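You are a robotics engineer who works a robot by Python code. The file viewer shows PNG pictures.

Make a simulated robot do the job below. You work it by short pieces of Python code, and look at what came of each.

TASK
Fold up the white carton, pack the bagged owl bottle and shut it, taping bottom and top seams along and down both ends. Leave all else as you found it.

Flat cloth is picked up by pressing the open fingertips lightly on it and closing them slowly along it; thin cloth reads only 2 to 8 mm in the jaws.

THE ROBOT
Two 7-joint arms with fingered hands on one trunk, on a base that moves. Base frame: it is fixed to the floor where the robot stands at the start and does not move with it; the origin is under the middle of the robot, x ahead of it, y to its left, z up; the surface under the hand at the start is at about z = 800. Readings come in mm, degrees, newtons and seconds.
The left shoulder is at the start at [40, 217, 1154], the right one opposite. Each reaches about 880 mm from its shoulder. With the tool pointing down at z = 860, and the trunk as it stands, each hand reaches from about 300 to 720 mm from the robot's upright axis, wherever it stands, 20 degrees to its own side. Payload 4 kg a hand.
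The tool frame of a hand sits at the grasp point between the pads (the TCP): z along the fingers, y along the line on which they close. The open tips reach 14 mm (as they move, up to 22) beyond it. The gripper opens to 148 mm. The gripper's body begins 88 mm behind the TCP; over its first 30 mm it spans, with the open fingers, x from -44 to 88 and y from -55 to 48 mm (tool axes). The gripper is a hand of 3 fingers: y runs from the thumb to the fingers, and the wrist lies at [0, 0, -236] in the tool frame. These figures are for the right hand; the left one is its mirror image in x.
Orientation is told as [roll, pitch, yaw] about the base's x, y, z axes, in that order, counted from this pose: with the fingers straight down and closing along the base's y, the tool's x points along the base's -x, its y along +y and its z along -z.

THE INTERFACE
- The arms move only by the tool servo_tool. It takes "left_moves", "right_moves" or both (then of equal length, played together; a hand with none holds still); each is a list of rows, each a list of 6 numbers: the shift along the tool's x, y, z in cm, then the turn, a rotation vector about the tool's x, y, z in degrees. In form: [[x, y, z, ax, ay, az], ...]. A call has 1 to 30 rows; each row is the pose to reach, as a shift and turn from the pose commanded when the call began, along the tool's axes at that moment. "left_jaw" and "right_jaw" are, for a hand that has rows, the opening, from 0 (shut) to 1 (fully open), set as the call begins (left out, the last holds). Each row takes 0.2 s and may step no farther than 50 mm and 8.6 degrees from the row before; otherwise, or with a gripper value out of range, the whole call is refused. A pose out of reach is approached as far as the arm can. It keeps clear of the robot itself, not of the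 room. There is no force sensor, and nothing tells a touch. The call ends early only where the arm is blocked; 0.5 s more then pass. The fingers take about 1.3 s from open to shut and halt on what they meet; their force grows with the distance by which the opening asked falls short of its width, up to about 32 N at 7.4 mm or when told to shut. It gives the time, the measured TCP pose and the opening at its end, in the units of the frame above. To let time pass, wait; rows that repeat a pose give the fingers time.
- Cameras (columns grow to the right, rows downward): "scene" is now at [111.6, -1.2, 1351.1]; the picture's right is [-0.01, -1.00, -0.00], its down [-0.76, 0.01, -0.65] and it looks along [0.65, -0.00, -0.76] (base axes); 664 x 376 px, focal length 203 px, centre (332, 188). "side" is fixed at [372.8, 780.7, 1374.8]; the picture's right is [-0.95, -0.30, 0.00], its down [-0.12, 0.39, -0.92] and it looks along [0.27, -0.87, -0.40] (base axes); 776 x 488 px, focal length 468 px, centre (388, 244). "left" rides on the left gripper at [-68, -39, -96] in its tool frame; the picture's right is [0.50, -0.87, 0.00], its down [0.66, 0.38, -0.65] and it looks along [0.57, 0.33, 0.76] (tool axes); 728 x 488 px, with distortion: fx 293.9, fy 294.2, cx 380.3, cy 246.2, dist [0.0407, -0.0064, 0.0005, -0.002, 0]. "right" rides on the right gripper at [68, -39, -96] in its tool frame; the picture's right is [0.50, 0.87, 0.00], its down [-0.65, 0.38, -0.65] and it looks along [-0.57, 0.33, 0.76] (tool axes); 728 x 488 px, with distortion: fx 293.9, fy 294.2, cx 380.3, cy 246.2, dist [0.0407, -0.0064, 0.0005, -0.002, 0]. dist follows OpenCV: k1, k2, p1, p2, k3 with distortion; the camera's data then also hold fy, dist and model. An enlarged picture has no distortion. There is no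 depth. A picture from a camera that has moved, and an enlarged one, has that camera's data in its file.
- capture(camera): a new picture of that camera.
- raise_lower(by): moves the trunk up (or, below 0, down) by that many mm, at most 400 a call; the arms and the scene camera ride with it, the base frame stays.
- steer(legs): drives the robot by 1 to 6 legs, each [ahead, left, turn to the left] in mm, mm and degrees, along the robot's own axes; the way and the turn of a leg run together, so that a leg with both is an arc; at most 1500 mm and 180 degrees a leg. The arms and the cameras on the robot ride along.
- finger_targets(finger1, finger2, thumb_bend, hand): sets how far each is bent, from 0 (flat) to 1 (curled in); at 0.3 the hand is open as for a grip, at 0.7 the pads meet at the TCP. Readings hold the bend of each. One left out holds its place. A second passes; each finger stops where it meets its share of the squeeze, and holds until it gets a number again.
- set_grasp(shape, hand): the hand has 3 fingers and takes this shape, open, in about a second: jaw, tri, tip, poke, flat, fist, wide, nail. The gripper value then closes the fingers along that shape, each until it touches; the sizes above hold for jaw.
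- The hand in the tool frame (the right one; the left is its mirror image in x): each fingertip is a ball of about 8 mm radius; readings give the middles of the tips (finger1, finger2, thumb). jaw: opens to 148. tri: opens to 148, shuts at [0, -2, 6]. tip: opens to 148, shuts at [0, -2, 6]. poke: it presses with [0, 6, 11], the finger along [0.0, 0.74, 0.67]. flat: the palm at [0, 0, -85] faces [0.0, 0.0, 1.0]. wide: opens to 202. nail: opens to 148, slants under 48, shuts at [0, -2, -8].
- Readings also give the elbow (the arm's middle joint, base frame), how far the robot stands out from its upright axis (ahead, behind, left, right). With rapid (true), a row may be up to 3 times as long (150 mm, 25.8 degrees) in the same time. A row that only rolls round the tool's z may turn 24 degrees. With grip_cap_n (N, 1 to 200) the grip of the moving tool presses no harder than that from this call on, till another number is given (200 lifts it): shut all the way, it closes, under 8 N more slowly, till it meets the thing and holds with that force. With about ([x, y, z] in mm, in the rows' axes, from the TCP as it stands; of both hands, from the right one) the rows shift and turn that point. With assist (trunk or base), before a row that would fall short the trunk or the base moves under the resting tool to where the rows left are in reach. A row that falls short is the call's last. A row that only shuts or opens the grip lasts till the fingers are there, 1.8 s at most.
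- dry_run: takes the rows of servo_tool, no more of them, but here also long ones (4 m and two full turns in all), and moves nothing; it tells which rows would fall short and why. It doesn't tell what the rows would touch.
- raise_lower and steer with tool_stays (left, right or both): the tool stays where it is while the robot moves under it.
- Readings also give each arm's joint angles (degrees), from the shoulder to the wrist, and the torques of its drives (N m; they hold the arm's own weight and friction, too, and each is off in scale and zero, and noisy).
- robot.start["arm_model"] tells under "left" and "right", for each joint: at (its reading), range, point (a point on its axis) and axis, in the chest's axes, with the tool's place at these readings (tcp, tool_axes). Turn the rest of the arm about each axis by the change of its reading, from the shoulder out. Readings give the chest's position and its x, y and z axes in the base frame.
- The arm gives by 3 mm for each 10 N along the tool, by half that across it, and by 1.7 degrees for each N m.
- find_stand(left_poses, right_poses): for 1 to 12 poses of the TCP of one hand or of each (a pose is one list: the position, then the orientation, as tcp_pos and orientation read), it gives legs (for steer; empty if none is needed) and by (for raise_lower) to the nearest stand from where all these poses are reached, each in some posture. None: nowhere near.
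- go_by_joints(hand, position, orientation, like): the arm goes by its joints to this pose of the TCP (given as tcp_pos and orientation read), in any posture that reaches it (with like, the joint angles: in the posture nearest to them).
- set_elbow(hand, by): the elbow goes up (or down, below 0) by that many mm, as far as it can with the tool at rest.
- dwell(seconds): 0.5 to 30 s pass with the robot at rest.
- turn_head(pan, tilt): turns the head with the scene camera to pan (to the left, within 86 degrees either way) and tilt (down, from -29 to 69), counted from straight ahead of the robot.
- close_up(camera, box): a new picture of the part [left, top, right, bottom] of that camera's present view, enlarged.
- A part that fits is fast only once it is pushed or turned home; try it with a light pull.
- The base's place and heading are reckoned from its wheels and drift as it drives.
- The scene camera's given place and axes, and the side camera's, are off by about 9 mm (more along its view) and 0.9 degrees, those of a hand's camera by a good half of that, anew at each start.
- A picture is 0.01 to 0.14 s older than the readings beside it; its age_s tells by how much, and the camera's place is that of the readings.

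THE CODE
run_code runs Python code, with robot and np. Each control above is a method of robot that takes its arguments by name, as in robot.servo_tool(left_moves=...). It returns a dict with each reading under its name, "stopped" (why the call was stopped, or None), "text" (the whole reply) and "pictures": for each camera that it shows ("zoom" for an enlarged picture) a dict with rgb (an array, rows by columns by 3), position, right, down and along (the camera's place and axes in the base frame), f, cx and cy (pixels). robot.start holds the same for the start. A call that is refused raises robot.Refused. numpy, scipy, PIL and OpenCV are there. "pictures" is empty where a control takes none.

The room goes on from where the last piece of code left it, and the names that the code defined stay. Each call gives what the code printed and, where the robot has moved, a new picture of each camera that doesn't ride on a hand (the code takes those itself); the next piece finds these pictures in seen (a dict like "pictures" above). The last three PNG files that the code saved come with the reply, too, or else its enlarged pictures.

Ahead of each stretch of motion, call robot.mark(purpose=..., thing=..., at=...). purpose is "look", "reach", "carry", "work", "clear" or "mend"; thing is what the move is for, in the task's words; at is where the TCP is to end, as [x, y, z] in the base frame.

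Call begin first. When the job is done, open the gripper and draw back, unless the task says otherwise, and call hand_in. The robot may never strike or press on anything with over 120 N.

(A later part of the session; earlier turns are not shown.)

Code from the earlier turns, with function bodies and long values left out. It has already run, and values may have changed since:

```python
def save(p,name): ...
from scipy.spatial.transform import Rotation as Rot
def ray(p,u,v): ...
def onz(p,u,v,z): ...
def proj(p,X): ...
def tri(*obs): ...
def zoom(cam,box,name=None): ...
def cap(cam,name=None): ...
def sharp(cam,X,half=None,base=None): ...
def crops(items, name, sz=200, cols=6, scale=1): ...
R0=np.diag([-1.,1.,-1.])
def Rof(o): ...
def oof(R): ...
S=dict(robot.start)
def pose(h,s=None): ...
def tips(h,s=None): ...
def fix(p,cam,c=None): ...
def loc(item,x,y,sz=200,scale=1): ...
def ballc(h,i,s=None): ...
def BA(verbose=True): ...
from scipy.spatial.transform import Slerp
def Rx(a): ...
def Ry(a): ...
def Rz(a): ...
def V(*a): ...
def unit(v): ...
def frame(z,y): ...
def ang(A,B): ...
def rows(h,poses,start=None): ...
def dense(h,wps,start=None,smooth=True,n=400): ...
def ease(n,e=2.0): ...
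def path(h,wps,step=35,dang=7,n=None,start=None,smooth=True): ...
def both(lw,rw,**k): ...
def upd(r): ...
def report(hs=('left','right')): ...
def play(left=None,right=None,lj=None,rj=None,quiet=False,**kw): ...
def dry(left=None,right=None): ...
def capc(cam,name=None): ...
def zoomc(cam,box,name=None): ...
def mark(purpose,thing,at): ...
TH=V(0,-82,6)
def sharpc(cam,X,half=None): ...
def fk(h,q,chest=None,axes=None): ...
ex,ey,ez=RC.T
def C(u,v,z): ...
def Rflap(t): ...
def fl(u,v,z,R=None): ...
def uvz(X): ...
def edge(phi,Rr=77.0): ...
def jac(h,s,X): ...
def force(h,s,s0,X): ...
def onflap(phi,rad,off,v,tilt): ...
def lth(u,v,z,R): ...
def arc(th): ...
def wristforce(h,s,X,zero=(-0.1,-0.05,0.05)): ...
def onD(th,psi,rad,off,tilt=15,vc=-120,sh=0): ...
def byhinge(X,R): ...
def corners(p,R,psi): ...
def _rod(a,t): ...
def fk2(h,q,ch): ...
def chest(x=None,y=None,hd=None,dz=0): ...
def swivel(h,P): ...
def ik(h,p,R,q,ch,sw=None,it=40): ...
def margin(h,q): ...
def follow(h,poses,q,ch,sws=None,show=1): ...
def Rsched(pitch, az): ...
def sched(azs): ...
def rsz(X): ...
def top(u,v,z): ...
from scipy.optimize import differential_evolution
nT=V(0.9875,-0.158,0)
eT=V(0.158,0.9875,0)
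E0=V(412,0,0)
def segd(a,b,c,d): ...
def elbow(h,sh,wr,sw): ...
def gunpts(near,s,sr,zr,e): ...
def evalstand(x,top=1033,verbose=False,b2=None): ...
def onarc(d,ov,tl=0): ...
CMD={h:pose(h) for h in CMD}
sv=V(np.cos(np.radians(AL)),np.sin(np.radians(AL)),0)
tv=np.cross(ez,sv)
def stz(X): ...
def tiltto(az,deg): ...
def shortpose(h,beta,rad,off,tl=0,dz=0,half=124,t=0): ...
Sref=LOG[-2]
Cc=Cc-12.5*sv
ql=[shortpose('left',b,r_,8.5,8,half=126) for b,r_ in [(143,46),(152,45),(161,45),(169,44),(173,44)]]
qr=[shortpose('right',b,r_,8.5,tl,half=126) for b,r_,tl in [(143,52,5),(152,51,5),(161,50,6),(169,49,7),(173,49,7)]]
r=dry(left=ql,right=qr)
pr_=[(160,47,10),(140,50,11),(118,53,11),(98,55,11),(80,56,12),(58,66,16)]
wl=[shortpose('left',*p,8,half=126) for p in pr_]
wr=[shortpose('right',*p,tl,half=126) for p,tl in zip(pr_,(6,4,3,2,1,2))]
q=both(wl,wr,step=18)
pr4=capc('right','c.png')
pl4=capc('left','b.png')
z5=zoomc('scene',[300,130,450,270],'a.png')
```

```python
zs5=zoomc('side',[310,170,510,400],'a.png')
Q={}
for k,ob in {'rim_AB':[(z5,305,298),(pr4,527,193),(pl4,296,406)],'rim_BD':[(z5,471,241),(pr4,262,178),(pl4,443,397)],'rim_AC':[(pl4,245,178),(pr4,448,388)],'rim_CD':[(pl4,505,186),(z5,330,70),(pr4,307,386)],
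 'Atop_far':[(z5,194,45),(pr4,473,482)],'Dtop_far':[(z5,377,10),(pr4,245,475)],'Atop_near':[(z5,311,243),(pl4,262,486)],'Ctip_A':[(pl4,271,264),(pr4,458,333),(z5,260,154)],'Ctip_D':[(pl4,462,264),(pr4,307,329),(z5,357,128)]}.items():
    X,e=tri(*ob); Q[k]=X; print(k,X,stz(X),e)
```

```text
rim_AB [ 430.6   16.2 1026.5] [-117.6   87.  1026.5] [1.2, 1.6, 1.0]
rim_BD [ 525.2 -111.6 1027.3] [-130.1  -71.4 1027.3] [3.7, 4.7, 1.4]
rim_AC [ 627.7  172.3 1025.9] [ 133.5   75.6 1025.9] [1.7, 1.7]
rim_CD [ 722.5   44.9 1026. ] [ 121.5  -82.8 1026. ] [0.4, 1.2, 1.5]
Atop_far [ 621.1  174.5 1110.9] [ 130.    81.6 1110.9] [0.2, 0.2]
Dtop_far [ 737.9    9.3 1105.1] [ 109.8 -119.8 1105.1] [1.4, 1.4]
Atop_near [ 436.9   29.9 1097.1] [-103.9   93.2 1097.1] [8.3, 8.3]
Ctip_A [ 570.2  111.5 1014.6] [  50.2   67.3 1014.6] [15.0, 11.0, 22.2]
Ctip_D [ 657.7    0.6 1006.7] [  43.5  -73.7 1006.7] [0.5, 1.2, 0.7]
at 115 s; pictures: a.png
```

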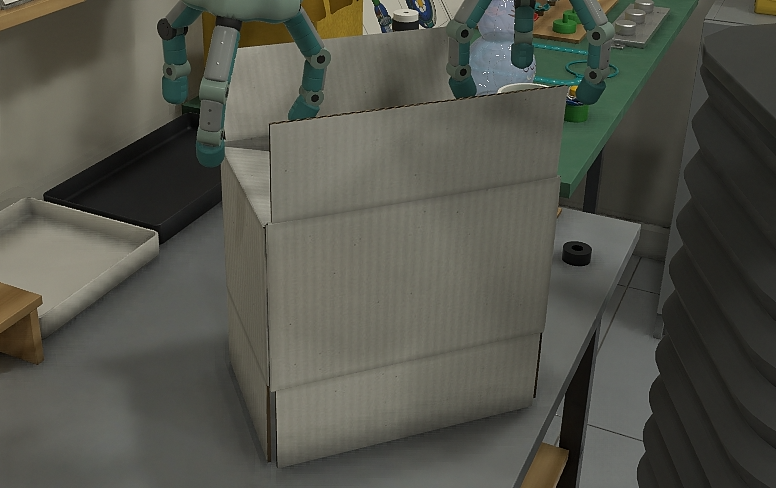

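```python
AL=38.0; sv=V(np.cos(np.radians(AL)),np.sin(np.radians(AL)),0); tv=np.cross(ez,sv); Cc=V(576.5,30.5,0); RIM=1031
def boxd(p,B,Rb,zs):
    q=Rb.T@(p-B)-V(0,0,zs); d=np.maximum(np.abs(q-V(-10,0,-25))-V(125,150,95),0); return np.linalg.norm(d)
def ev2(x,top=1034,verbose=False,es=(90,85,40),Gh=212):
    bl,bd,hd,dz,dz2,sh_,swr,swl=x
    s,t=sv,tv; near=Cc-126*s
    B=E0+bl*eT-bd*nT; Rb=Rz(hd); m={}
    def put(k,v): m[k]=min(m.get(k,1e9),v)
    for ph,(sr,zr,e) in [(1,(-12,-55,es[0])),(1,(-12,0,es[0])),(1,(25,12,es[1])),(2,(25,12,es[1])),(2,(130,12,60)),(2,(252,12,es[2])),(2,(264,-55,es[2]))]:
        zs=1148+(dz if ph==1 else dz2)
        SL=B+Rb@V(40,217,0)+zs*ez; SR=B+Rb@V(40,-217,0)+zs*ez
        r0,h,n=gunpts(near,s,sr,top+zr,e); G=r0+Gh*h+32*n; WL=G+236*t; EL=elbow('left',SL,WL,swl)
        D=np.linalg.norm(WL-SL); put('Lnear',D-272); put('Lfar',635-D)
        put('Lbend',(112-np.degrees(np.arccos(unit(WL-EL)@(-t))))*4)
        WR=near+(sh_*s if ph==1 else (sh_-30)*s-134*t)+(top+250)*ez; ER=elbow('right',SR,WR,swr)
        put('Rfar',630-np.linalg.norm(WR-SR))
        for a,b,r in [(WR,ER,48),(ER,SR,62)]:
            put('gun',segd(a,b,r0+168*h+32*n,r0+293*h+32*n)-r-20); put('roll',segd(a,b,r0+105*h+60*n,r0+106*h+60*n)-r-58)
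            put('hands',segd(a,b,G+20*t,WL)-r-55)
        for a,b,r in [(G,WL,58),(WL,EL,50),(r0+168*h+32*n,r0+293*h+32*n,20)]:
            for p in (a,(a+b)/2,b):
                put('chest',boxd(p,B,Rb,zs)-r-10); put('plat',max(np.linalg.norm((p-B)[:2])-235-r,p[2]-r-(zs-113)-10))
    if verbose: print('base',B,{k:round(v) for k,v in m.items()})
    return -min(m.values())
print(ev2([-58,296,17.2,60,60,200,100,80],verbose=True))
b=[(-300,300),(282,420),(-30,60),(-150,180),(-150,180),(110,215),(75,110),(60,100)]
for seed in (1,2):
    res=differential_evolution(ev2,b,maxiter=25,popsize=8,seed=seed,polish=False); print(res.x,round(res.fun)); ev2(res.x,verbose=True)
```

```text
base [110.5 -10.5   0. ] {'Lnear': -38, 'Lfar': 36, 'Lbend': 191, 'Rfar': 117, 'gun': 43, 'roll': 36, 'hands': 24, 'chest': 32, 'plat': 28}
37.72087314055497
[-13.  321.4  21.5  73.6  73.7 164.6 109.   83.6] -13
base [92.6 38.   0. ] {'Lnear': 14, 'Lfar': 13, 'Lbend': 211, 'Rfar': 162, 'gun': 29, 'roll': 50, 'hands': 19, 'chest': 34, 'plat': 14}
[-11.6 323.5  21.8  59.  -10.7 166.3  97.5  92.1] -16
base [90.7 39.7  0. ] {'Lnear': 17, 'Lfar': 16, 'Lbend': 216, 'Rfar': 142, 'gun': 33, 'roll': 25, 'hands': 16, 'chest': 36, 'plat': 29}
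at 115 s; pictures: none, as the robot has not moved
```

```python
GR=V(847.9,376,0); gh=unit(V(-123,20,0)); gn=V(gh[1],-gh[0],0); print(gh,gn)
RG=frame(-ez,-gn); print(RG[:,0])
GT=V(215,32+5,4)   # roller centre (mid tape) in the tool frame: x along -h, y along -n
pG=GR+828*ez-RG@GT; print(pG)
def Rgun(e):
    e=np.radians(e); n=-np.sin(e)*sv+np.cos(e)*ez; return frame(-tv,-n)
print(Rgun(90)[:,0])
def gun(sr,zr,e,t=0):
    R=Rgun(e); return (Cc+(sr-126)*sv+t*tv+(TOP+zr)*ez-R@GT,R)
TOP=1034
def ev3(x,verbose=False):
    bl,bd,hd,dz,sh_,swr,swl=x
    B=E0+bl*eT-bd*nT; SL=B+Rz(hd)@V(40,217,0)+(1148+dz)*ez
    g=630-np.linalg.norm(pG+236*ez-SL)
    if verbose: print('gun',g)
    return max(-g,ev2([bl,bd,hd,dz,dz,sh_,swr,swl],verbose=verbose,Gh=215,es=(88,80,40)))
b=[(-100,150),(285,350),(0,40),(-50,150),(150,215),(80,105),(70,100)]
res=differential_evolution(ev3,b,maxiter=25,popsize=8,seed=1,polish=False); print(res.x,round(res.fun)); ev3(res.x,verbose=True)
bl,bd,hd,dz=res.x[:4]; Bt=E0+bl*eT-bd*nT; cht=chest(Bt[0],Bt[1],hd,dz)
qs=S['left_joint angles']
o=follow('left',path('left',[(pG+V(0,0,200),RG@Rz(30)),(pG,RG)]),qs,cht,show=8)
seq=[gun(-40,-20,88),gun(-12,-55,88),gun(-12,0,88),gun(25,12,80),gun(130,12,60),gun(252,12,40),gun(264,-55,40),gun(264,-55,60)]
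pp=path('left',[(pG+V(0,0,150),RG),(V(500,300,1200),Slerp([0,1],Rot.from_matrix([RG,Rgun(88)]))(.7).as_matrix()),seq[0]],start=(pG,RG))
o=follow('left',pp,o[-1][0],cht,show=3)
o=follow('left',seq,o[-1][0],cht)
```

```text
[-1.   0.2  0. ] [0.2 1.  0. ]
[ 1.  -0.2 -0. ]
[641.6 447.  832. ]
[-0. -0. -1.]
[  8.7 316.3  18.7  79.6 183.8 104.8  85. ] -11
gun 12.02341397073576
base [101.   58.6   0. ] {'Lnear': 12, 'Lfar': 34, 'Lbend': 193, 'Rfar': 148, 'gun': 23, 'roll': 39, 'hands': 11, 'chest': 27, 'plat': 12}
0 True [104, -9, -96, 54, -111, 103, -5] m 14 sw 103 elb [425, 304, 1311] wr [645, 132, 1325]
8 True [101, 19, -99, 63, -114, 106, 16] m 42 sw 100 elb [370, 475, 1295] wr [635, 387, 1302]
16 True [83, 20, -95, 53, -119, 96, 58] m 43 sw 95 elb [369, 483, 1184] wr [642, 447, 1135]
19 True [76, 17, -94, 45, -120, 90, 64] m 40 sw 93 elb [372, 464, 1141] wr [641, 447, 1068]
0 True [77, 18, -94, 47, -120, 91, 65] m 41 sw 93 elb [371, 468, 1148] wr [641, 447, 1080]
3 True [87, 22, -95, 55, -120, 100, 65] m 44 sw 95 elb [367, 490, 1209] wr [642, 447, 1178]
6 True [94, 19, -96, 44, -113, 114, 58] m 42 sw 95 elb [376, 477, 1252] wr [655, 478, 1254]
9 True [97, 19, -96, 35, -107, 129, 58] m 33 sw 95 elb [374, 476, 1271] wr [649, 520, 1294]
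12 True [96, 28, -85, 48, -99, 131, 81] m 33 sw 85 elb [340, 521, 1267] wr [615, 546, 1311]
15 True [87, 38, -67, 69, -88, 119, 118] m 45 sw 70 elb [293, 567, 1225] wr [559, 552, 1308]
18 True [74, 45, -51, 91, -75, 97, 155] m 17 sw 62 elb [246, 593, 1171] wr [492, 536, 1289]
21 True [63, 49, -43, 115, -71, 65, 194] m -22 sw 60 elb [212, 600, 1130] wr [420, 472, 1266]
24 True [66, 44, -53, 135, -100, 39, 248] m -76 sw 65 elb [243, 585, 1132] wr [366, 366, 1253]
27 True [64, 22, -57, 147, -155, 61, 291] m -119 sw 58 elb [336, 488, 1092] wr [323, 253, 1243]
30 True [63, -3, -69, 146, -193, 90, 298] m -126 sw 56 elb [397, 340, 1077] wr [286, 137, 1233]
32 True [63, -10, -73, 143, -203, 97, 298] m -126 sw 56 elb [402, 294, 1075] wr [275, 99, 1230]
0 True [63, -10, -73, 143, -203, 97, 298] m -126 sw 56 elb [402, 294, 1075] wr [275, 99, 1230]
1 True [57, -3, -74, 142, -199, 84, 299] m -127 sw 53 elb [377, 332, 1037] wr [297, 116, 1195]
2 True [65, -7, -67, 142, -194, 92, 299] m -127 sw 55 elb [407, 318, 1091] wr [297, 116, 1250]
3 True [63, 0, -57, 136, -177, 79, 301] m -129 sw 49 elb [393, 362, 1079] wr [350, 158, 1264]
4 True [60, 12, -44, 110, -135, 51, 293] m -121 sw 42 elb [359, 432, 1067] wr [491, 268, 1251]
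5 True [67, 9, -39, 64, -89, 52, 255] m -83 sw 39 elb [382, 426, 1110] wr [639, 384, 1213]
6 True [62, 7, -37, 57, -84, 54, 241] m -69 sw 36 elb [377, 412, 1082] wr [649, 391, 1146]
7 True [60, 13, -43, 80, -95, 44, 248] m -76 sw 42 elb [358, 438, 1070] wr [597, 351, 1184]
at 115 s; pictures: none, as the robot has not moved
```

```python
RG=frame(-ez,gn); print(RG[:,0])
GT=V(-215,-32+5,4)
pG=GR+828*ez-RG@GT; print(pG)
def Rgun(e):
    e=np.radians(e); n=-np.sin(e)*sv+np.cos(e)*ez; return frame(-tv,n)
seq=[gun(-12,-55,88),gun(-12,0,88),gun(25,12,80),gun(80,12,70),gun(130,12,60),gun(190,12,50),gun(252,12,40),gun(264,-55,40),gun(264,-55,60)]
def wrap(q): return (np.array(q)+180)%360-180
for i in (0,2,4,6,8):
    print('pose',i)
    for sw in (50,70,90,110):
        s_=''
        for q5,q6 in ((-150,60),(-30,-60)):
            q,ok,P=ik('left',*seq[i],[70,20,-70,110,q5,q6,0],cht,sw=sw,it=80); q=wrap(q)
            s_+=f'  {ok} {np.round(q).astype(int).tolist()} m{round(margin("left",q))}'
        print(sw,s_,np.round(P[3]).astype(int).tolist())
```

```text
[-1.   0.2  0. ]
[640.  437.2 832. ]
pose 0
50   True [54, -2, -71, 141, 164, 81, 116] m0  True [54, -2, -71, 141, 31, -82, -17] m3 [368, 334, 1024]
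70   True [70, 2, -83, 141, 158, 80, 138] m3  True [70, 2, -83, 141, 23, -80, 3] m3 [402, 369, 1106]
90   True [86, 2, -95, 141, 150, 81, 159] m3  True [86, 2, -95, 141, 16, -81, 26] m3 [421, 377, 1200]
110   True [101, -1, -107, 141, 142, 86, 178] m-6  True [101, -1, -107, 141, 12, -86, 48] m3 [421, 356, 1294]
pose 2
50   True [64, 2, -57, 135, -175, 76, 123] m-11  True [64, 2, -57, 135, 48, -76, -15] m9 [391, 374, 1082]
70   True [78, 9, -71, 135, -180, 66, 147] m-16  True [78, 9, -71, 135, 36, -66, 3] m9 [400, 422, 1163]
90   True [94, 13, -86, 135, 170, 61, 173] m-6  True [94, 13, -86, 135, 23, -61, 25] m9 [396, 440, 1255]
110   True [110, 12, -102, 135, 157, 61, -162] m7  True [110, 11, -102, 135, 10, -61, 51] m9 [381, 429, 1348]
pose 4
50   True [64, 16, -50, 109, -131, 43, 119] m33  True [64, 16, -50, 109, 71, -43, -39] m35 [357, 456, 1088]
70   True [76, 23, -69, 109, -136, 25, 144] m28  True [76, 23, -69, 109, 57, -26, -23] m35 [354, 497, 1159]
90   True [92, 26, -89, 109, -177, 14, -158] m-13  True [92, 26, -89, 109, 10, -14, 29] m35 [351, 511, 1240]
110   True [107, 23, -110, 109, -41, -23, 95] m35  True [107, 23, -110, 109, -41, -23, 95] m35 [348, 497, 1320]
pose 6
50   True [71, 12, -50, 61, -73, 46, 70] m35  True [71, 12, -50, 61, 131, -46, -86] m33 [381, 442, 1129]
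70   True [78, 17, -70, 61, -43, 36, 59] m40  True [78, 17, -70, 61, 156, -36, -102] m8 [378, 465, 1169]
90   True [88, 18, -90, 61, -6, 33, 38] m41  True [88, 18, -90, 61, -6, 32, 38] m41 [378, 473, 1215]
110   True [97, 17, -111, 61, 28, 37, 15] m36  True [97, 17, -111, 61, -133, -37, -146] m26 [382, 466, 1261]
pose 8
50   True [64, 15, -50, 77, -83, 38, 64] m38  True [64, 15, -50, 77, 116, -38, -96] m38 [358, 454, 1088]
70   True [73, 21, -70, 77, -51, 24, 53] m44  True [73, 21, -70, 77, 141, -24, -115] m23 [359, 484, 1140]
90   True [85, 23, -91, 77, 5, 19, 12] m46  True [85, 23, -91, 77, 4, 19, 12] m46 [362, 495, 1199]
110   True [96, 20, -112, 77, 49, 28, -25] m35  True [96, 20, -112, 77, -117, -28, 169] m3 [369, 486, 1258]
at 115 s; pictures: none, as the robot has not moved
```

```python
mark('reach','white carton long flaps',Cc+V(0,0,1100))
r=robot.steer(legs=[[12,68.4,1.5]],tool_stays='both'); upd(r); print(r['stopped'],S['robot x, y, heading'])
r=robot.raise_lower(by=-37,tool_stays='both'); upd(r); print(r['stopped'],S['chest position']); report()
CMD={h:pose(h) for h in CMD}
pr4=capc('right'); pl4=capc('left'); z5=zoomc('scene',[310,120,470,280],'a.png'); zs5=zoomc('side',[310,170,510,400],'b.png')
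for k in ('rim_AB','rim_BD','rim_AC','rim_CD'): print(k,proj(pr4,Q[k]),proj(pl4,Q[k]),proj(z5,Q[k]),proj(zs5,Q[k]))
```

```text
None [102.8, 60.4, 18.6]
None [109.4, 58.5, 1230.3]
left tcp [ 679.   115.6 1093.5] err [ 0.7 -1.7  1.9] rot err [-0.1 -0.2  0.3] gap 98.9 J [104, -10, -96, 55, -111, 102, -4] elbow [ 430.  297. 1313.]
right tcp [ 475.7  -61.6 1090.4] err [2.  0.3 3.1] rot err [ 0.3 -0.2 -0.2] gap 99.5 J [111, 57, -92, 139, -105, 111, 144] elbow [ 499. -339. 1308.]
rim_AB [528.9 192.4] [292.5 404.8] [363.7 285.1] [557.6 179.9]
rim_BD [257.8 177.5] [439.  396.2] [512.4 235.8] [474.2 111.7]
rim_AC [448.4 386.1] [237.3 176.9] [248.  102.3] [264.2 229.6]
rim_CD [307.6 385.7] [500.2 185.2] [364.2  74.8] [218.7 148.3]
at 119 s; pictures: scene, side, a.png, b.png
```

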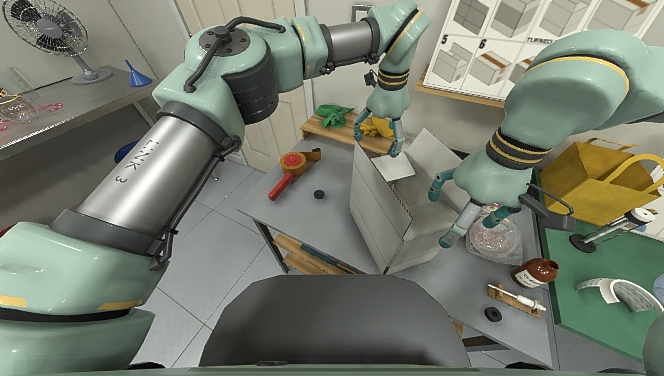

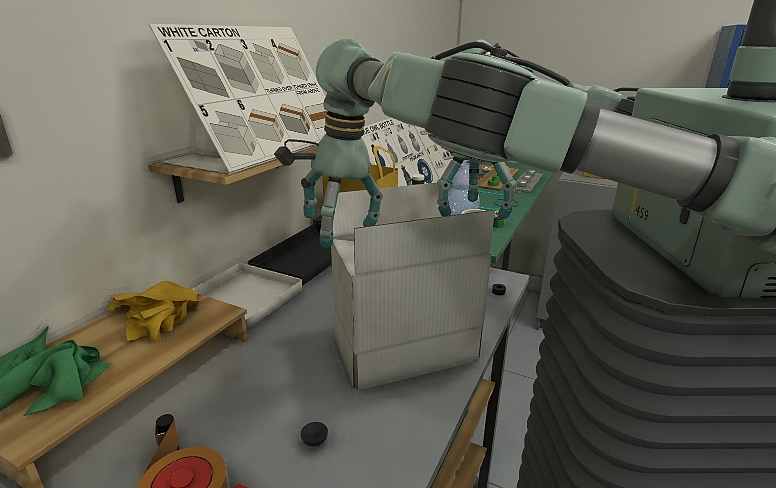

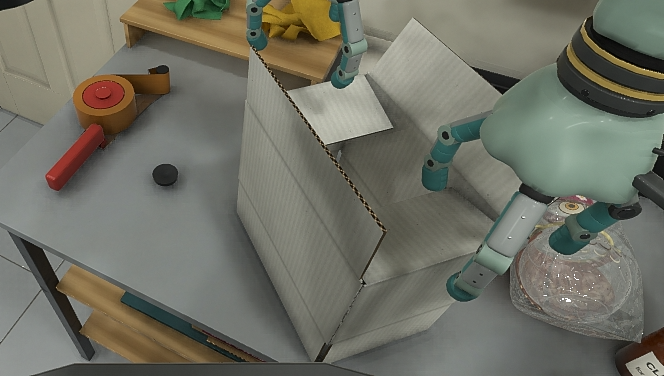

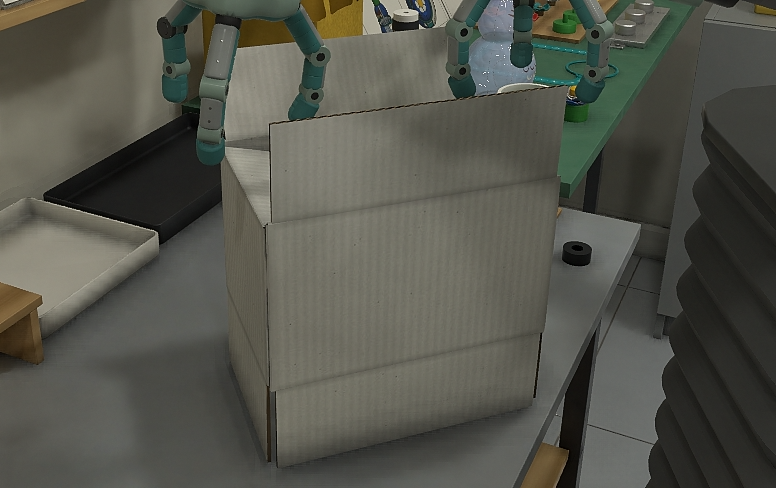

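```python
TH50=V(0,-50,6)
def Pst(s,t,z): return Cc+s*sv+t*tv+z*ez
def longpose(h,beta,rho,off,g=0,s=None,dz=0):
    b=np.radians(beta); sg=1 if h=='left' else -1; inn=-sg*tv
    s=(-80 if h=='left' else 65) if s is None else s
    c=Pst(s,sg*78,RIM+dz)+rho*(np.sin(b)*inn+np.cos(b)*ez)+off*(-np.cos(b)*inn+np.sin(b)*ez)
    R=tiltto(AL-90,g)@Rz(AL)@R0
    return (c-R@TH50,R)
pl0,Rl0=CMD['left']; pr0,Rr0=CMD['right']
wl=[(pl0+V(0,0,40),Rl0),(Pst(90,105,1150),tiltto(175,5)@Rz(AL+15)@R0),longpose('left',0,63,34,s=-40,dz=45),longpose('left',0,63,26)]
wr=[(pr0+V(0,0,45),Rr0),(Pst(-70,-50,1158),tiltto(AL-90,10)@Rz(AL-15)@R0),longpose('right',-27,66,22,25,s=45,dz=55),longpose('right',-27,66,22,25)]
q=both(wl,wr); print(len(q['left']))
sch=[(-27,0,66,63,25,11,13),(-5,20,64,62,25,10,12),(20,38,60,60,25,9,10),(42,54,56,58,24,9,9),(60,66,51,56,18,9,9),(75,79,46,54,10,9,9),(88,89,42,53,1,9,9)]
fl_=[longpose('left',a,ra,oa) for d,a,rd,ra,g,od,oa in sch]; fr_=[longpose('right',d,rd,od,g) for d,a,rd,ra,g,od,oa in sch]
r=dry(left=q['left']+fl_,right=q['right']+fr_)
if 'every row is in reach' in r:
    mark('reach','white carton long flaps',wr[-1][0])
    play(**q,lj=.568,rj=.568)
    print([stz(tips(h)[2]) for h in ('left','right')])
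    pr4=capc('right','c.png'); zs5=zoomc('side',[290,130,520,400],'b.png'); z5=zoomc('scene',[310,100,500,280],'a.png')
```

```text
13
every row is in reach
left fingertips at the last pose, as now bent (base frame): [[488.0, 95.0, 1040.0], [409.0, 33.0, 1040.0], [502.0, -5.0, 1040.0]]
right fingertips at the last pose, as now bent (base frame): [[561.0, 74.0, 1042.0], [639.0, 135.0, 1042.0], [654.0, 36.0, 1040.0]]
left tcp [ 417.7  106.5 1100.2] err [-0.9  3.9  0.2] rot err [0.1 0.2 0.1] gap 83.2 J [108, 4, -86, 116, -105, 105, 9] elbow [ 401.  385. 1346.]
right tcp [ 678.     3.2 1104. ] err [-1.9 -0.5 -2.4] rot err [-0.   0.4  0.1] gap 83.5 J [102, 46, -93, 79, -94, 110, 70] elbow [ 542. -272. 1287.]
[array([ -78.4,  106.9, 1094.3]), array([  62.9, -126.3, 1077.8])]
at 122 s; pictures: scene, side, c.png, b.png, a.png
```

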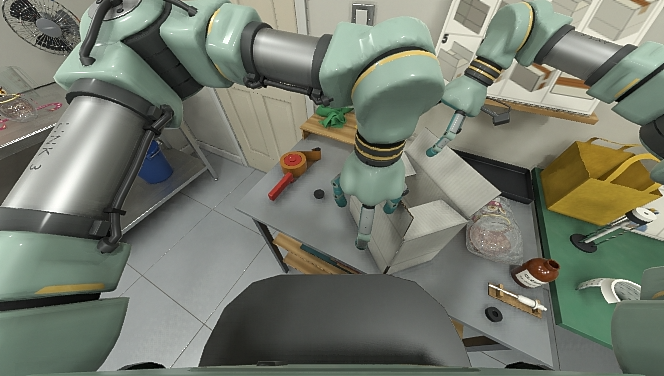

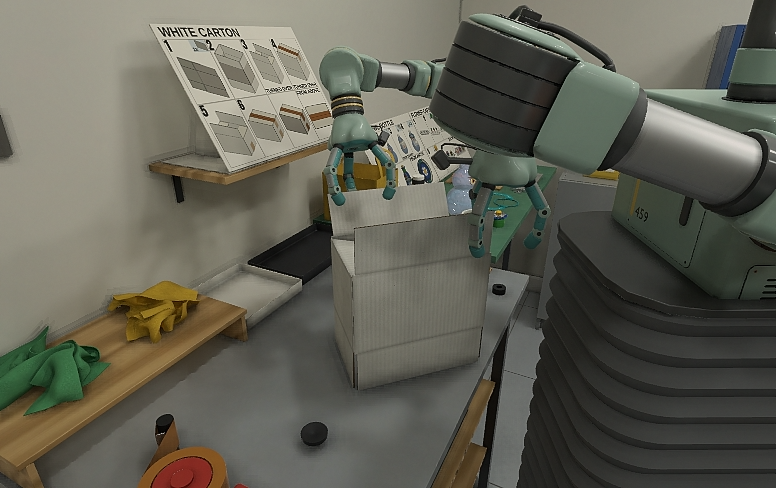

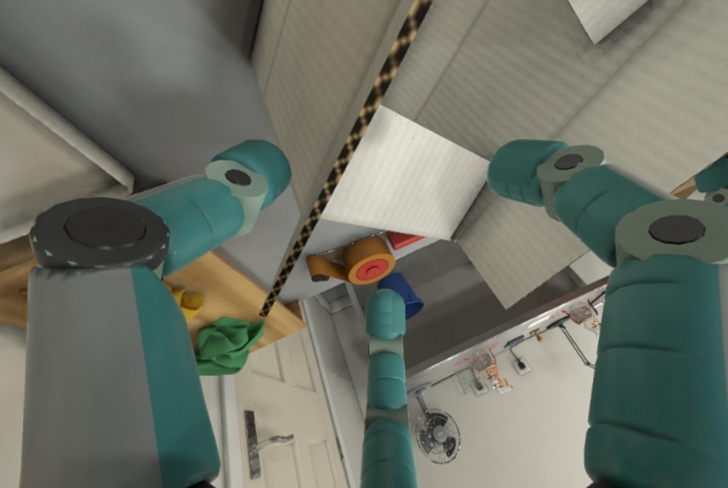

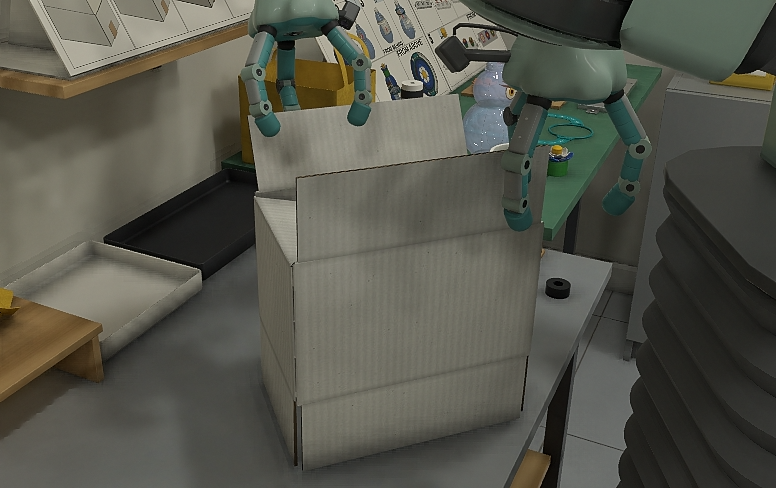

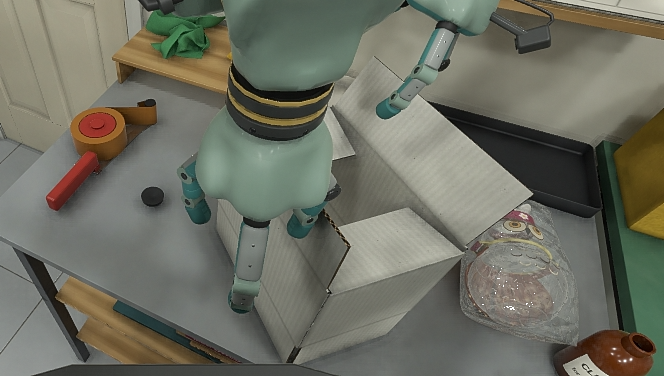

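```python
print(len(fl_), len(fr_))
for (p,R) in fl_: print(np.round(stz(p),1), np.round(oof(R),1))
for (p,R) in fr_: print(np.round(stz(p),1), np.round(oof(R),1))
print(sch)
a=capc('scene','a.png'); b=capc('side','b.png')
```

```text
7 7
[ -80.  141. 1100.] [ 0.  0. 38.]
[ -80.   118.1 1099.4] [ 0.  0. 38.]
[ -80.    98.9 1090.4] [ 0.  0. 38.]
[ -80.    86.4 1078.4] [ 0.  0. 38.]
[ -80.    80.5 1068. ] [ 0.  0. 38.]
[ -80.    76.7 1056.1] [ 0.  0. 38.]
[ -80.    75.2 1046.9] [ 0.  0. 38.]
[  65.   -75.  1111.4] [25.  0. 38.]
[  65.   -50.8 1120.5] [25.  0. 38.]
[  65.   -23.2 1117. ] [25.  0. 38.]
[  65.    -4.  1104.5] [24.  0. 38.]
[  65.     7.4 1085.5] [18.  0. 38.]
[  65.    12.3 1066.2] [10.  0. 38.]
[  65.    13.5 1048.3] [ 1.  0. 38.]
[(-27, 0, 66, 63, 25, 11, 13), (-5, 20, 64, 62, 25, 10, 12), (20, 38, 60, 60, 25, 9, 10), (42, 54, 56, 58, 24, 9, 9), (60, 66, 51, 56, 18, 9, 9), (75, 79, 46, 54, 10, 9, 9), (88, 89, 42, 53, 1, 9, 9)]
at 122 s; pictures: a.png, b.png
```

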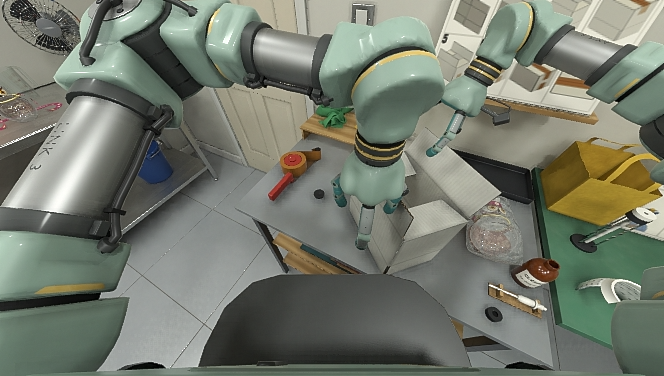

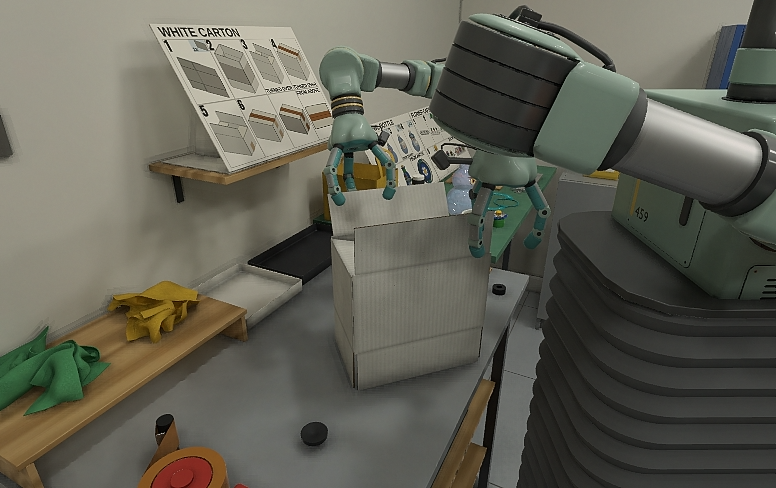

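```python
S0=dict(S)
mark('work','long bottom flaps of the white carton',fr_[-1][0])
Q=both(fl_,fr_,step=14)
n=len(Q['left']); print(n)
k=int(n*0.62)
play(left=Q['left'][:k],right=Q['right'][:k])
print([np.round(stz(x)) for x in tips('left')],[np.round(stz(x)) for x in tips('right')])
a=capc('right','a.png'); b=capc('left','b.png'); c=zoomc('side',[280,120,560,400],'c.png')
```

```text
13
left tcp [ 457.9   51.9 1081.4] err [-0.5  0.2 -0.7] rot err [-0.2  0.1 -0.3] gap 84.1 J [107, -5, -89, 103, -106, 103, 4] elbow [ 417.  330. 1332.]
right tcp [ 626.7   70.7 1098.3] err [-0.5 -0.5  0. ] rot err [-0.  -0.2  0.2] gap 83.7 J [101, 41, -91, 92, -94, 101, 90] elbow [ 552. -247. 1285.]
[array([ -37.,  114., 1075.]), array([-123.,  115., 1075.]), array([ -80.,   38., 1076.])] [array([  21.,   26., 1102.]), array([ 107.,   26., 1102.]), array([  64.,  -43., 1075.])]
at 124 s; pictures: scene, side, a.png, b.png, c.png
```

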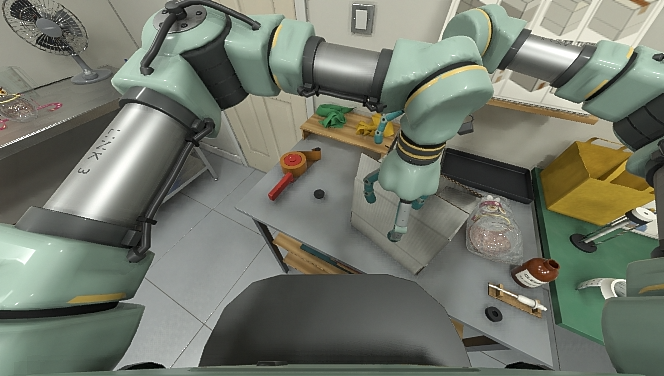

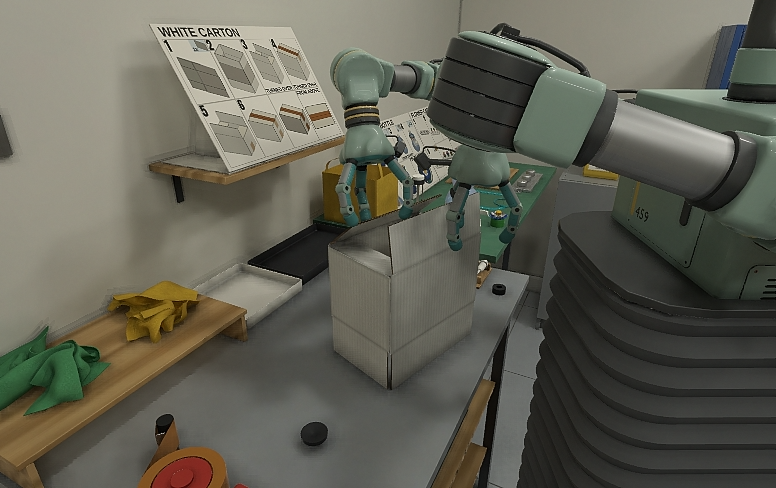

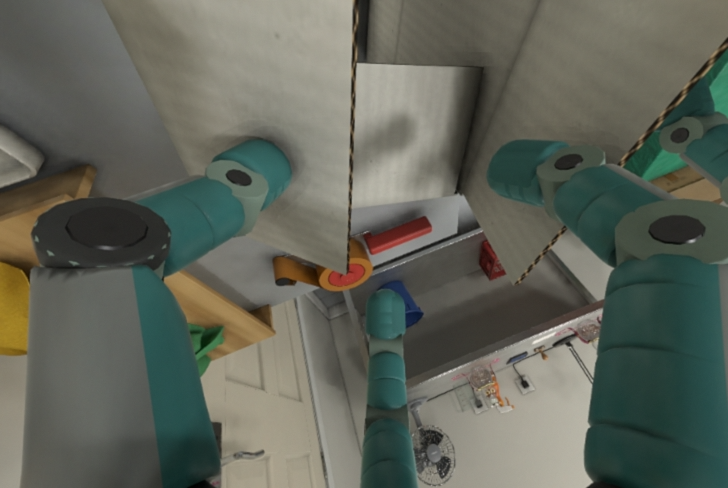

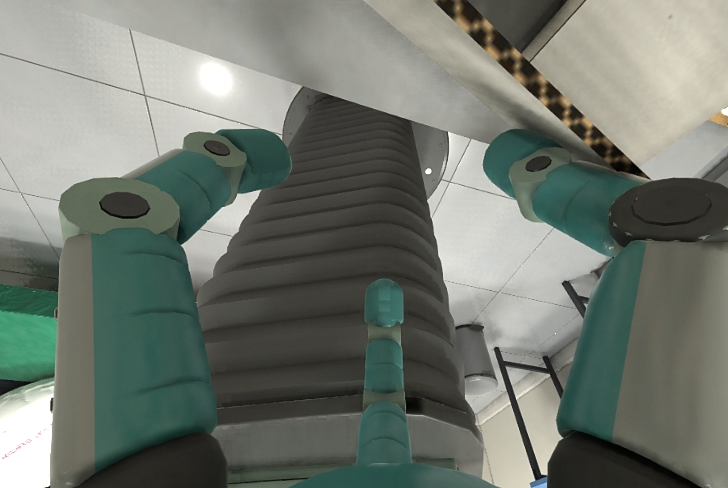

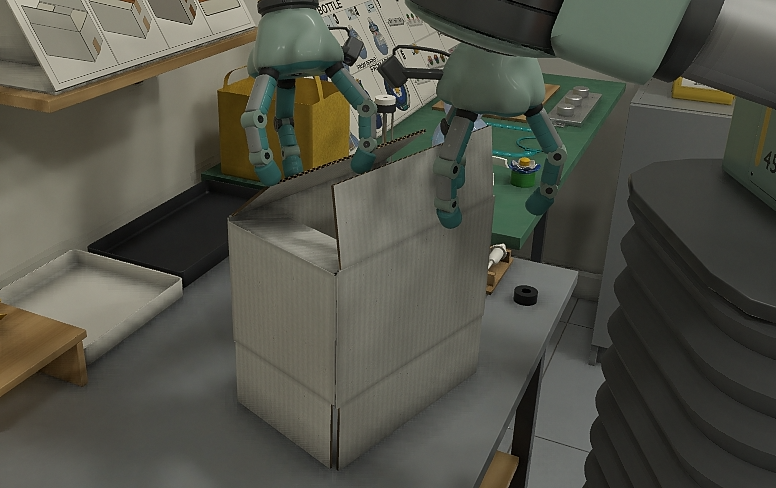

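```python
sd=capc('side'); sc=capc('scene')
z1=zoomc('side',[310,180,500,400],'a.png')
z2=zoomc('scene',[335,135,495,290],'b.png')
rr=capc('right','c.png')
print(z1['rgb'].shape,z2['rgb'].shape)
```

```text
(488, 776, 3) (376, 664, 3)
at 124 s; pictures: a.png, b.png, c.png
```

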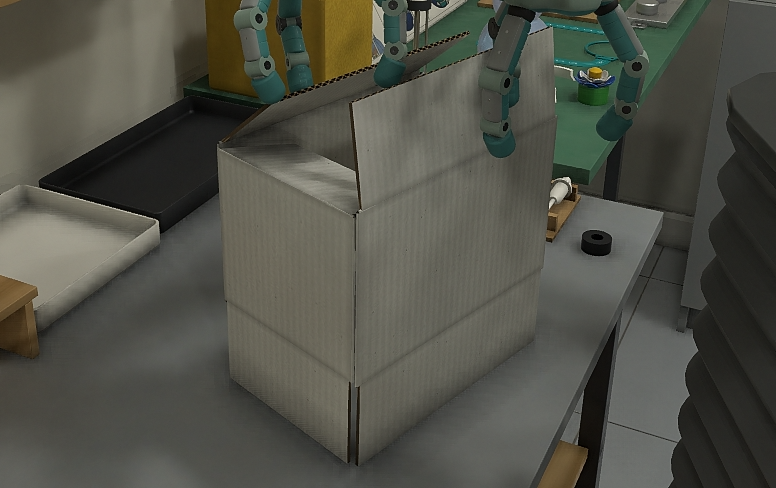

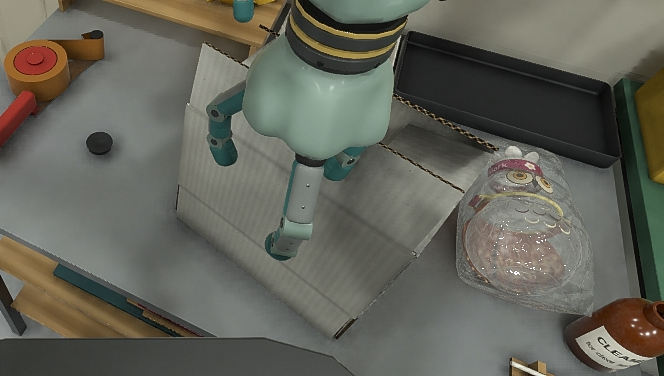

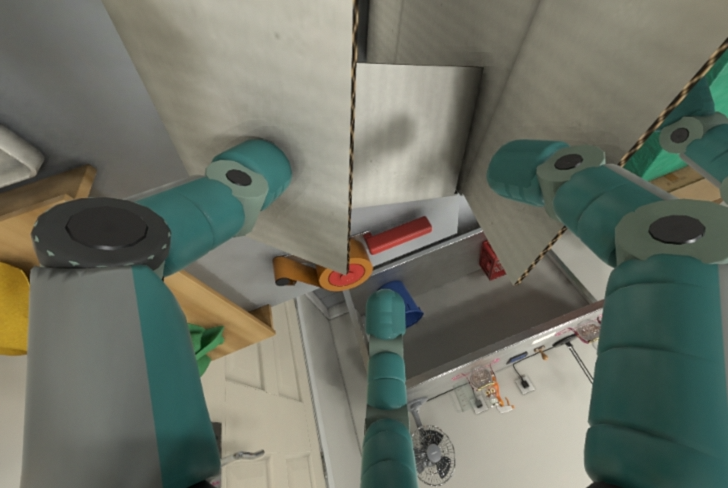

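```python
print('AC rim',onz(z1,355,212,1031),'CD rim',onz(z1,220,146,1031),'AB rim',onz(z1,556,116,1031))
print('AC foot',onz(z1,354,465,801),'CD foot',onz(z1,230,377,801),'AB foot',onz(z1,535,339,801))
print('scene AC foot',onz(z2,177,217,801),'AB foot',onz(z2,335,339,801),'AB rim',onz(z2,416,255,1031),'AC rim',onz(z2,189,103,1031))
print('Aflap C corner',tri((z1,351,102),(z2,204,42),(rr,513,284)))
print('Aflap B corner',tri((z1,553,28),(z2,465,193)))
print('Dflap B corner',tri((z1,470,32),(z2,499,150)))
print('Dflap C corner',tri((z1,289,96),(rr,348,273)))
print('AC rim',tri((z1,355,212),(z2,189,103),(rr,460,195)))
print('AB rim',tri((z1,556,116),(z2,416,255)))
print(tips('left'),tips('right'))
```

```text
AC rim [ 570.   153.6 1031. ] CD rim [ 708.1   80.1 1031. ] AB rim [ 458.8  -70.8 1031. ]
AC foot [569.7 151.5 801. ] CD foot [710.9  77.6 801. ] AB foot [458.8 -68.6 801. ]
scene AC foot [564.  150.1 801. ] AB foot [462.3 -73.7 801. ] AB rim [ 458.9  -71.1 1031. ] AC rim [ 569.9  153.6 1031. ]
Aflap C corner (array([ 576.4,  146.5, 1110.7]), [1.0, 1.1, 1.4])
Aflap B corner (array([ 469.1,  -72.2, 1110.2]), [1.3, 1.3])
Dflap B corner (array([ 548. , -118.2, 1083.9]), [0.8, 0.8])
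Dflap C corner (array([ 647.8,   88.9, 1087.8]), [4.3, 4.3])
AC rim (array([ 569.5,  153.2, 1030.8]), [0.6, 0.6, 1.1])
AB rim (array([ 458.9,  -71.1, 1031. ]), [0.1, 0.1])
[[ 476.6   97.7 1074.9]
 [ 408.7   45.4 1074.9]
 [ 489.6   11.5 1075.7]] [[ 576.8   63.8 1101.8]
 [ 644.9  117.4 1101.7]
 [ 653.6   36.3 1074.6]]
at 124 s; pictures: none, as the robot has not moved
```

```python
print(TH50, TH)
Pv=tips('right')[2].copy()
def cframe(al):
    a=np.radians(al); s_=V(np.cos(a),np.sin(a),0); t_=V(-np.sin(a),np.cos(a),0)
    C=V(Pv[0],Pv[1],0)-58.8*s_+47.2*t_
    return C,s_,t_
print(cframe(63.3)[0],cframe(38)[0])
TH67=V(0,-67.2,6)
def lthumb(al,beta,rho,off,s,g=30,th=TH67,yaw=38):
    C,s_,t_=cframe(al); b=np.radians(beta); inn=-t_
    c=C+s*s_+78*t_+RIM*ez+rho*(np.sin(b)*inn+np.cos(b)*ez)+off*(-np.cos(b)*inn+np.sin(b)*ez)
    R=tiltto(yaw+90,g)@Rz(yaw)@R0
    return (c-R@th,R)
p,R=lthumb(63.3,0,62,14,72); print(p,oof(R),R[:,2], 'wrist',p-236*R[:,2])
CMD['left']=(CMD['left'][0],CMD['left'][1])
w1=[lthumb(63.3,0,50,38,-10,g=8,th=TH50)]
w2=[lthumb(63.3,0,58,26,35,g=22),lthumb(63.3,0,62,16,72),lthumb(63.3,8,62,10,72),lthumb(59,20,62,9,72),lthumb(50,32,62,9,72),lthumb(41,44,62,9,72),lthumb(38,52,62,9,72),lthumb(38,58,62,9,72)]
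# right: tilt a little more about the thumb
pr,Rr=CMD['right']; thr=pr+Rr@TH50
Rr2=tiltto(38-90,32)@Rz(38)@R0
r1=[(thr-Rr2@TH50,Rr2)]
print(thr,Pv)
for p,R in w1+w2: print(np.round(p),np.round(p+R@TH67))
d=dry(left=path('left',w1+w2,step=20),right=path('right',r1,step=20))
```

```text
[  0. -50.   6.] [  0. -82.   6.]
[585.    4.9   0. ] [578.2  37.2   0. ]
[ 497.5  158.8 1064.6] [-30.   0.  38.] [ 0.3 -0.4 -0.9] wrist [ 424.9  251.8 1269. ]
[ 654.4   36.4 1074. ] [ 653.6   36.3 1074.6]
[ 446.   88. 1080.] [ 487.   35. 1083.]
[ 468.  134. 1069.] [ 508.   83. 1089.]
[ 496.  160. 1065.] [ 533.  111. 1093.]
[ 509.  153. 1065.] [ 547.  105. 1094.]
[ 526.  154. 1064.] [ 564.  105. 1092.]
[ 548.  159. 1060.] [ 586.  111. 1088.]
[ 568.  160. 1053.] [ 605.  112. 1082.]
[ 576.  157. 1048.] [ 614.  109. 1076.]
[ 579.  154. 1043.] [ 616.  105. 1071.]
every row is in reach
left fingertips at the last pose, as now bent (base frame): [[601.0, 195.0, 1024.0], [533.0, 142.0, 1024.0], [607.0, 117.0, 1062.0]]
right fingertips at the last pose, as now bent (base frame): [[580.0, 61.0, 1113.0], [648.0, 114.0, 1113.0], [653.0, 37.0, 1073.0]]
at 124 s; pictures: scene, side
```

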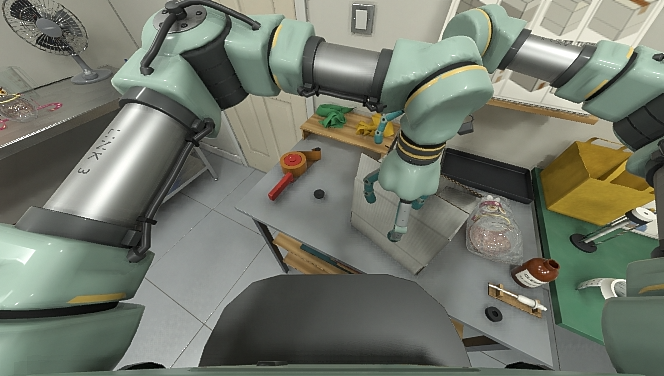

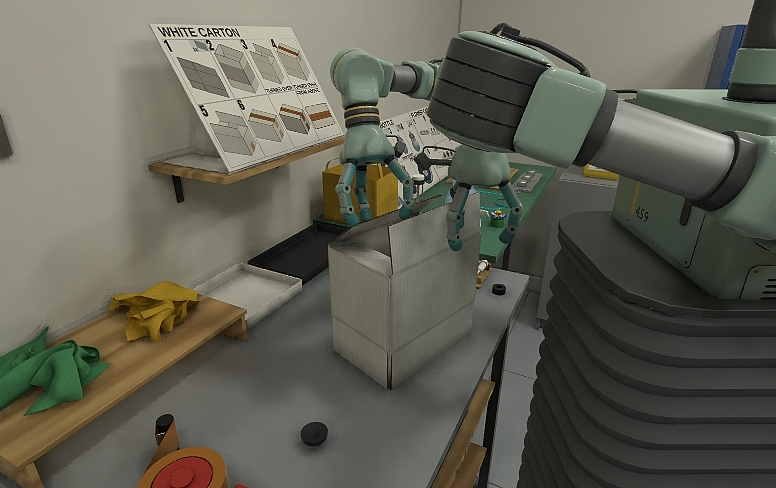

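```python
mark('mend','near long flap of the white carton',w2[1][0])
L=path('left',w1+w2[:2],step=30); Rr_=path('right',r1,n=len(L))
print(len(L))
k=3
play(left=L[:k],right=Rr_[:k],quiet=True)
play(left=L[k:],right=Rr_[k:],lj=0.8)
print(tips('left'),tips('right'))
z1=zoomc('side',[280,120,560,400],'a.png'); rr=capc('right','b.png'); z2=zoomc('scene',[335,135,495,290],'c.png')
```

```text
7
left tcp [ 494.1  160.9 1064.2] err [-1.6  1.2 -0.4] rot err [ 0.2  0.4 -0.3] gap 116.7 J [92, 27, -83, 126, -122, 82, 7] elbow [ 338.  520. 1244.]
right tcp [ 631.2   67.1 1104.3] err [ 1.  -0.2 -1.2] rot err [-0.3 -0.1  0.2] gap 84.3 J [98, 44, -88, 88, -87, 101, 84] elbow [ 549. -261. 1269.]
[[ 524.5  216.9 1041.9]
 [ 432.7  147.  1042.9]
 [ 530.6  113.7 1091.1]] [[ 581.9   59.4 1112.2]
 [ 650.   113.  1111.8]
 [ 656.4   34.8 1073.6]]
at 127 s; pictures: scene, side, a.png, b.png, c.png
```

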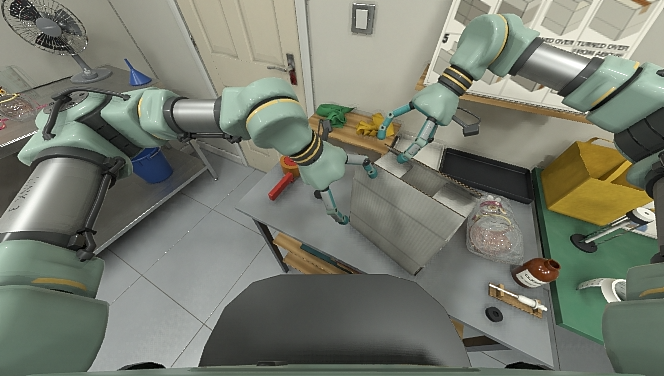

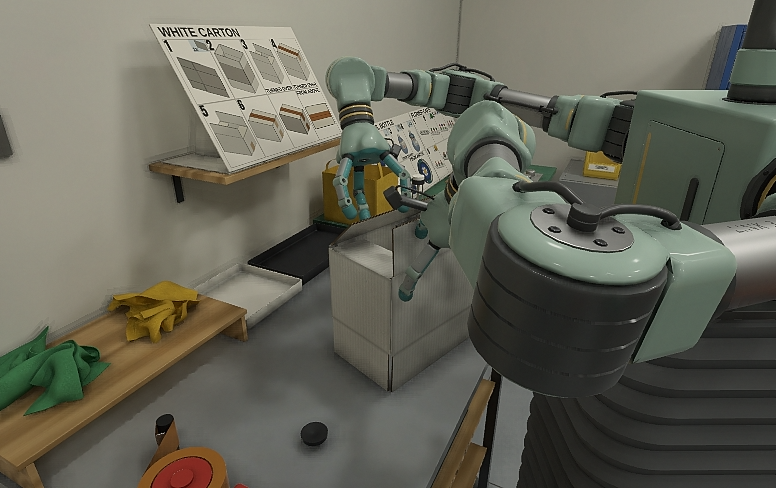

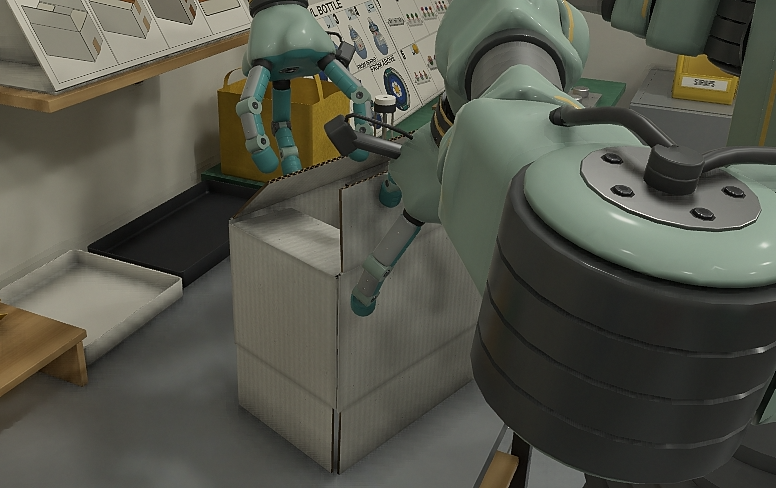

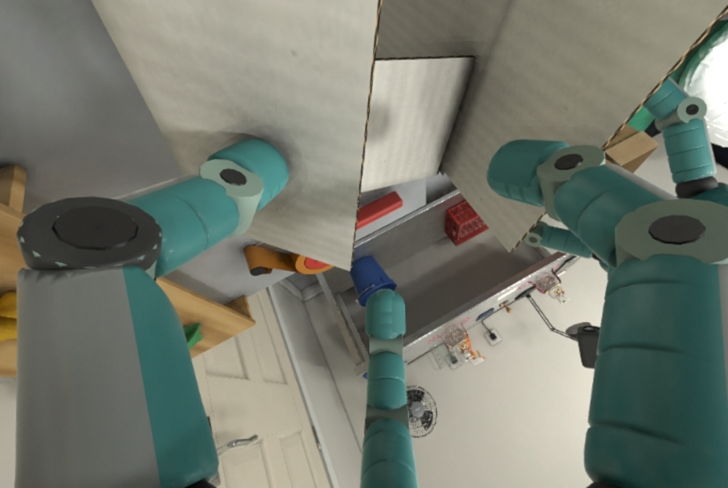

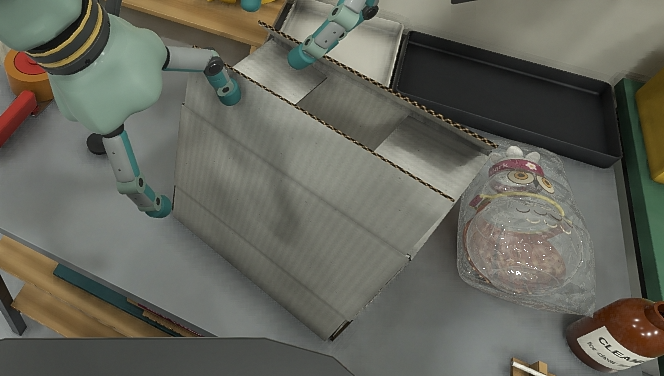

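```python
mark('work','near long flap of the white carton',w2[-1][0])
L=path('left',w2[2:],step=11)
print(len(L))
play(left=L)
print(tips('left'),tips('right'))
z1=zoomc('side',[280,120,560,400],'a.png'); rr=capc('right','b.png'); z2=zoomc('scene',[335,135,495,290],'c.png')
```

```text
11
left tcp [ 577.   154.9 1043.1] err [-1.7  1.3  0. ] rot err [ 0.1  0.3 -0.1] gap 119.1 J [90, 22, -85, 108, -119, 78, -5] elbow [ 368.  493. 1227.]
[[ 607.2  211.  1020.8]
 [ 515.7  140.7 1021.7]
 [ 613.6  107.8 1070.1]] [[ 582.3   59.4 1112. ]
 [ 649.7  112.5 1111.9]
 [ 654.2   36.8 1073.3]]
at 130 s; pictures: scene, side, a.png, b.png, c.png
```

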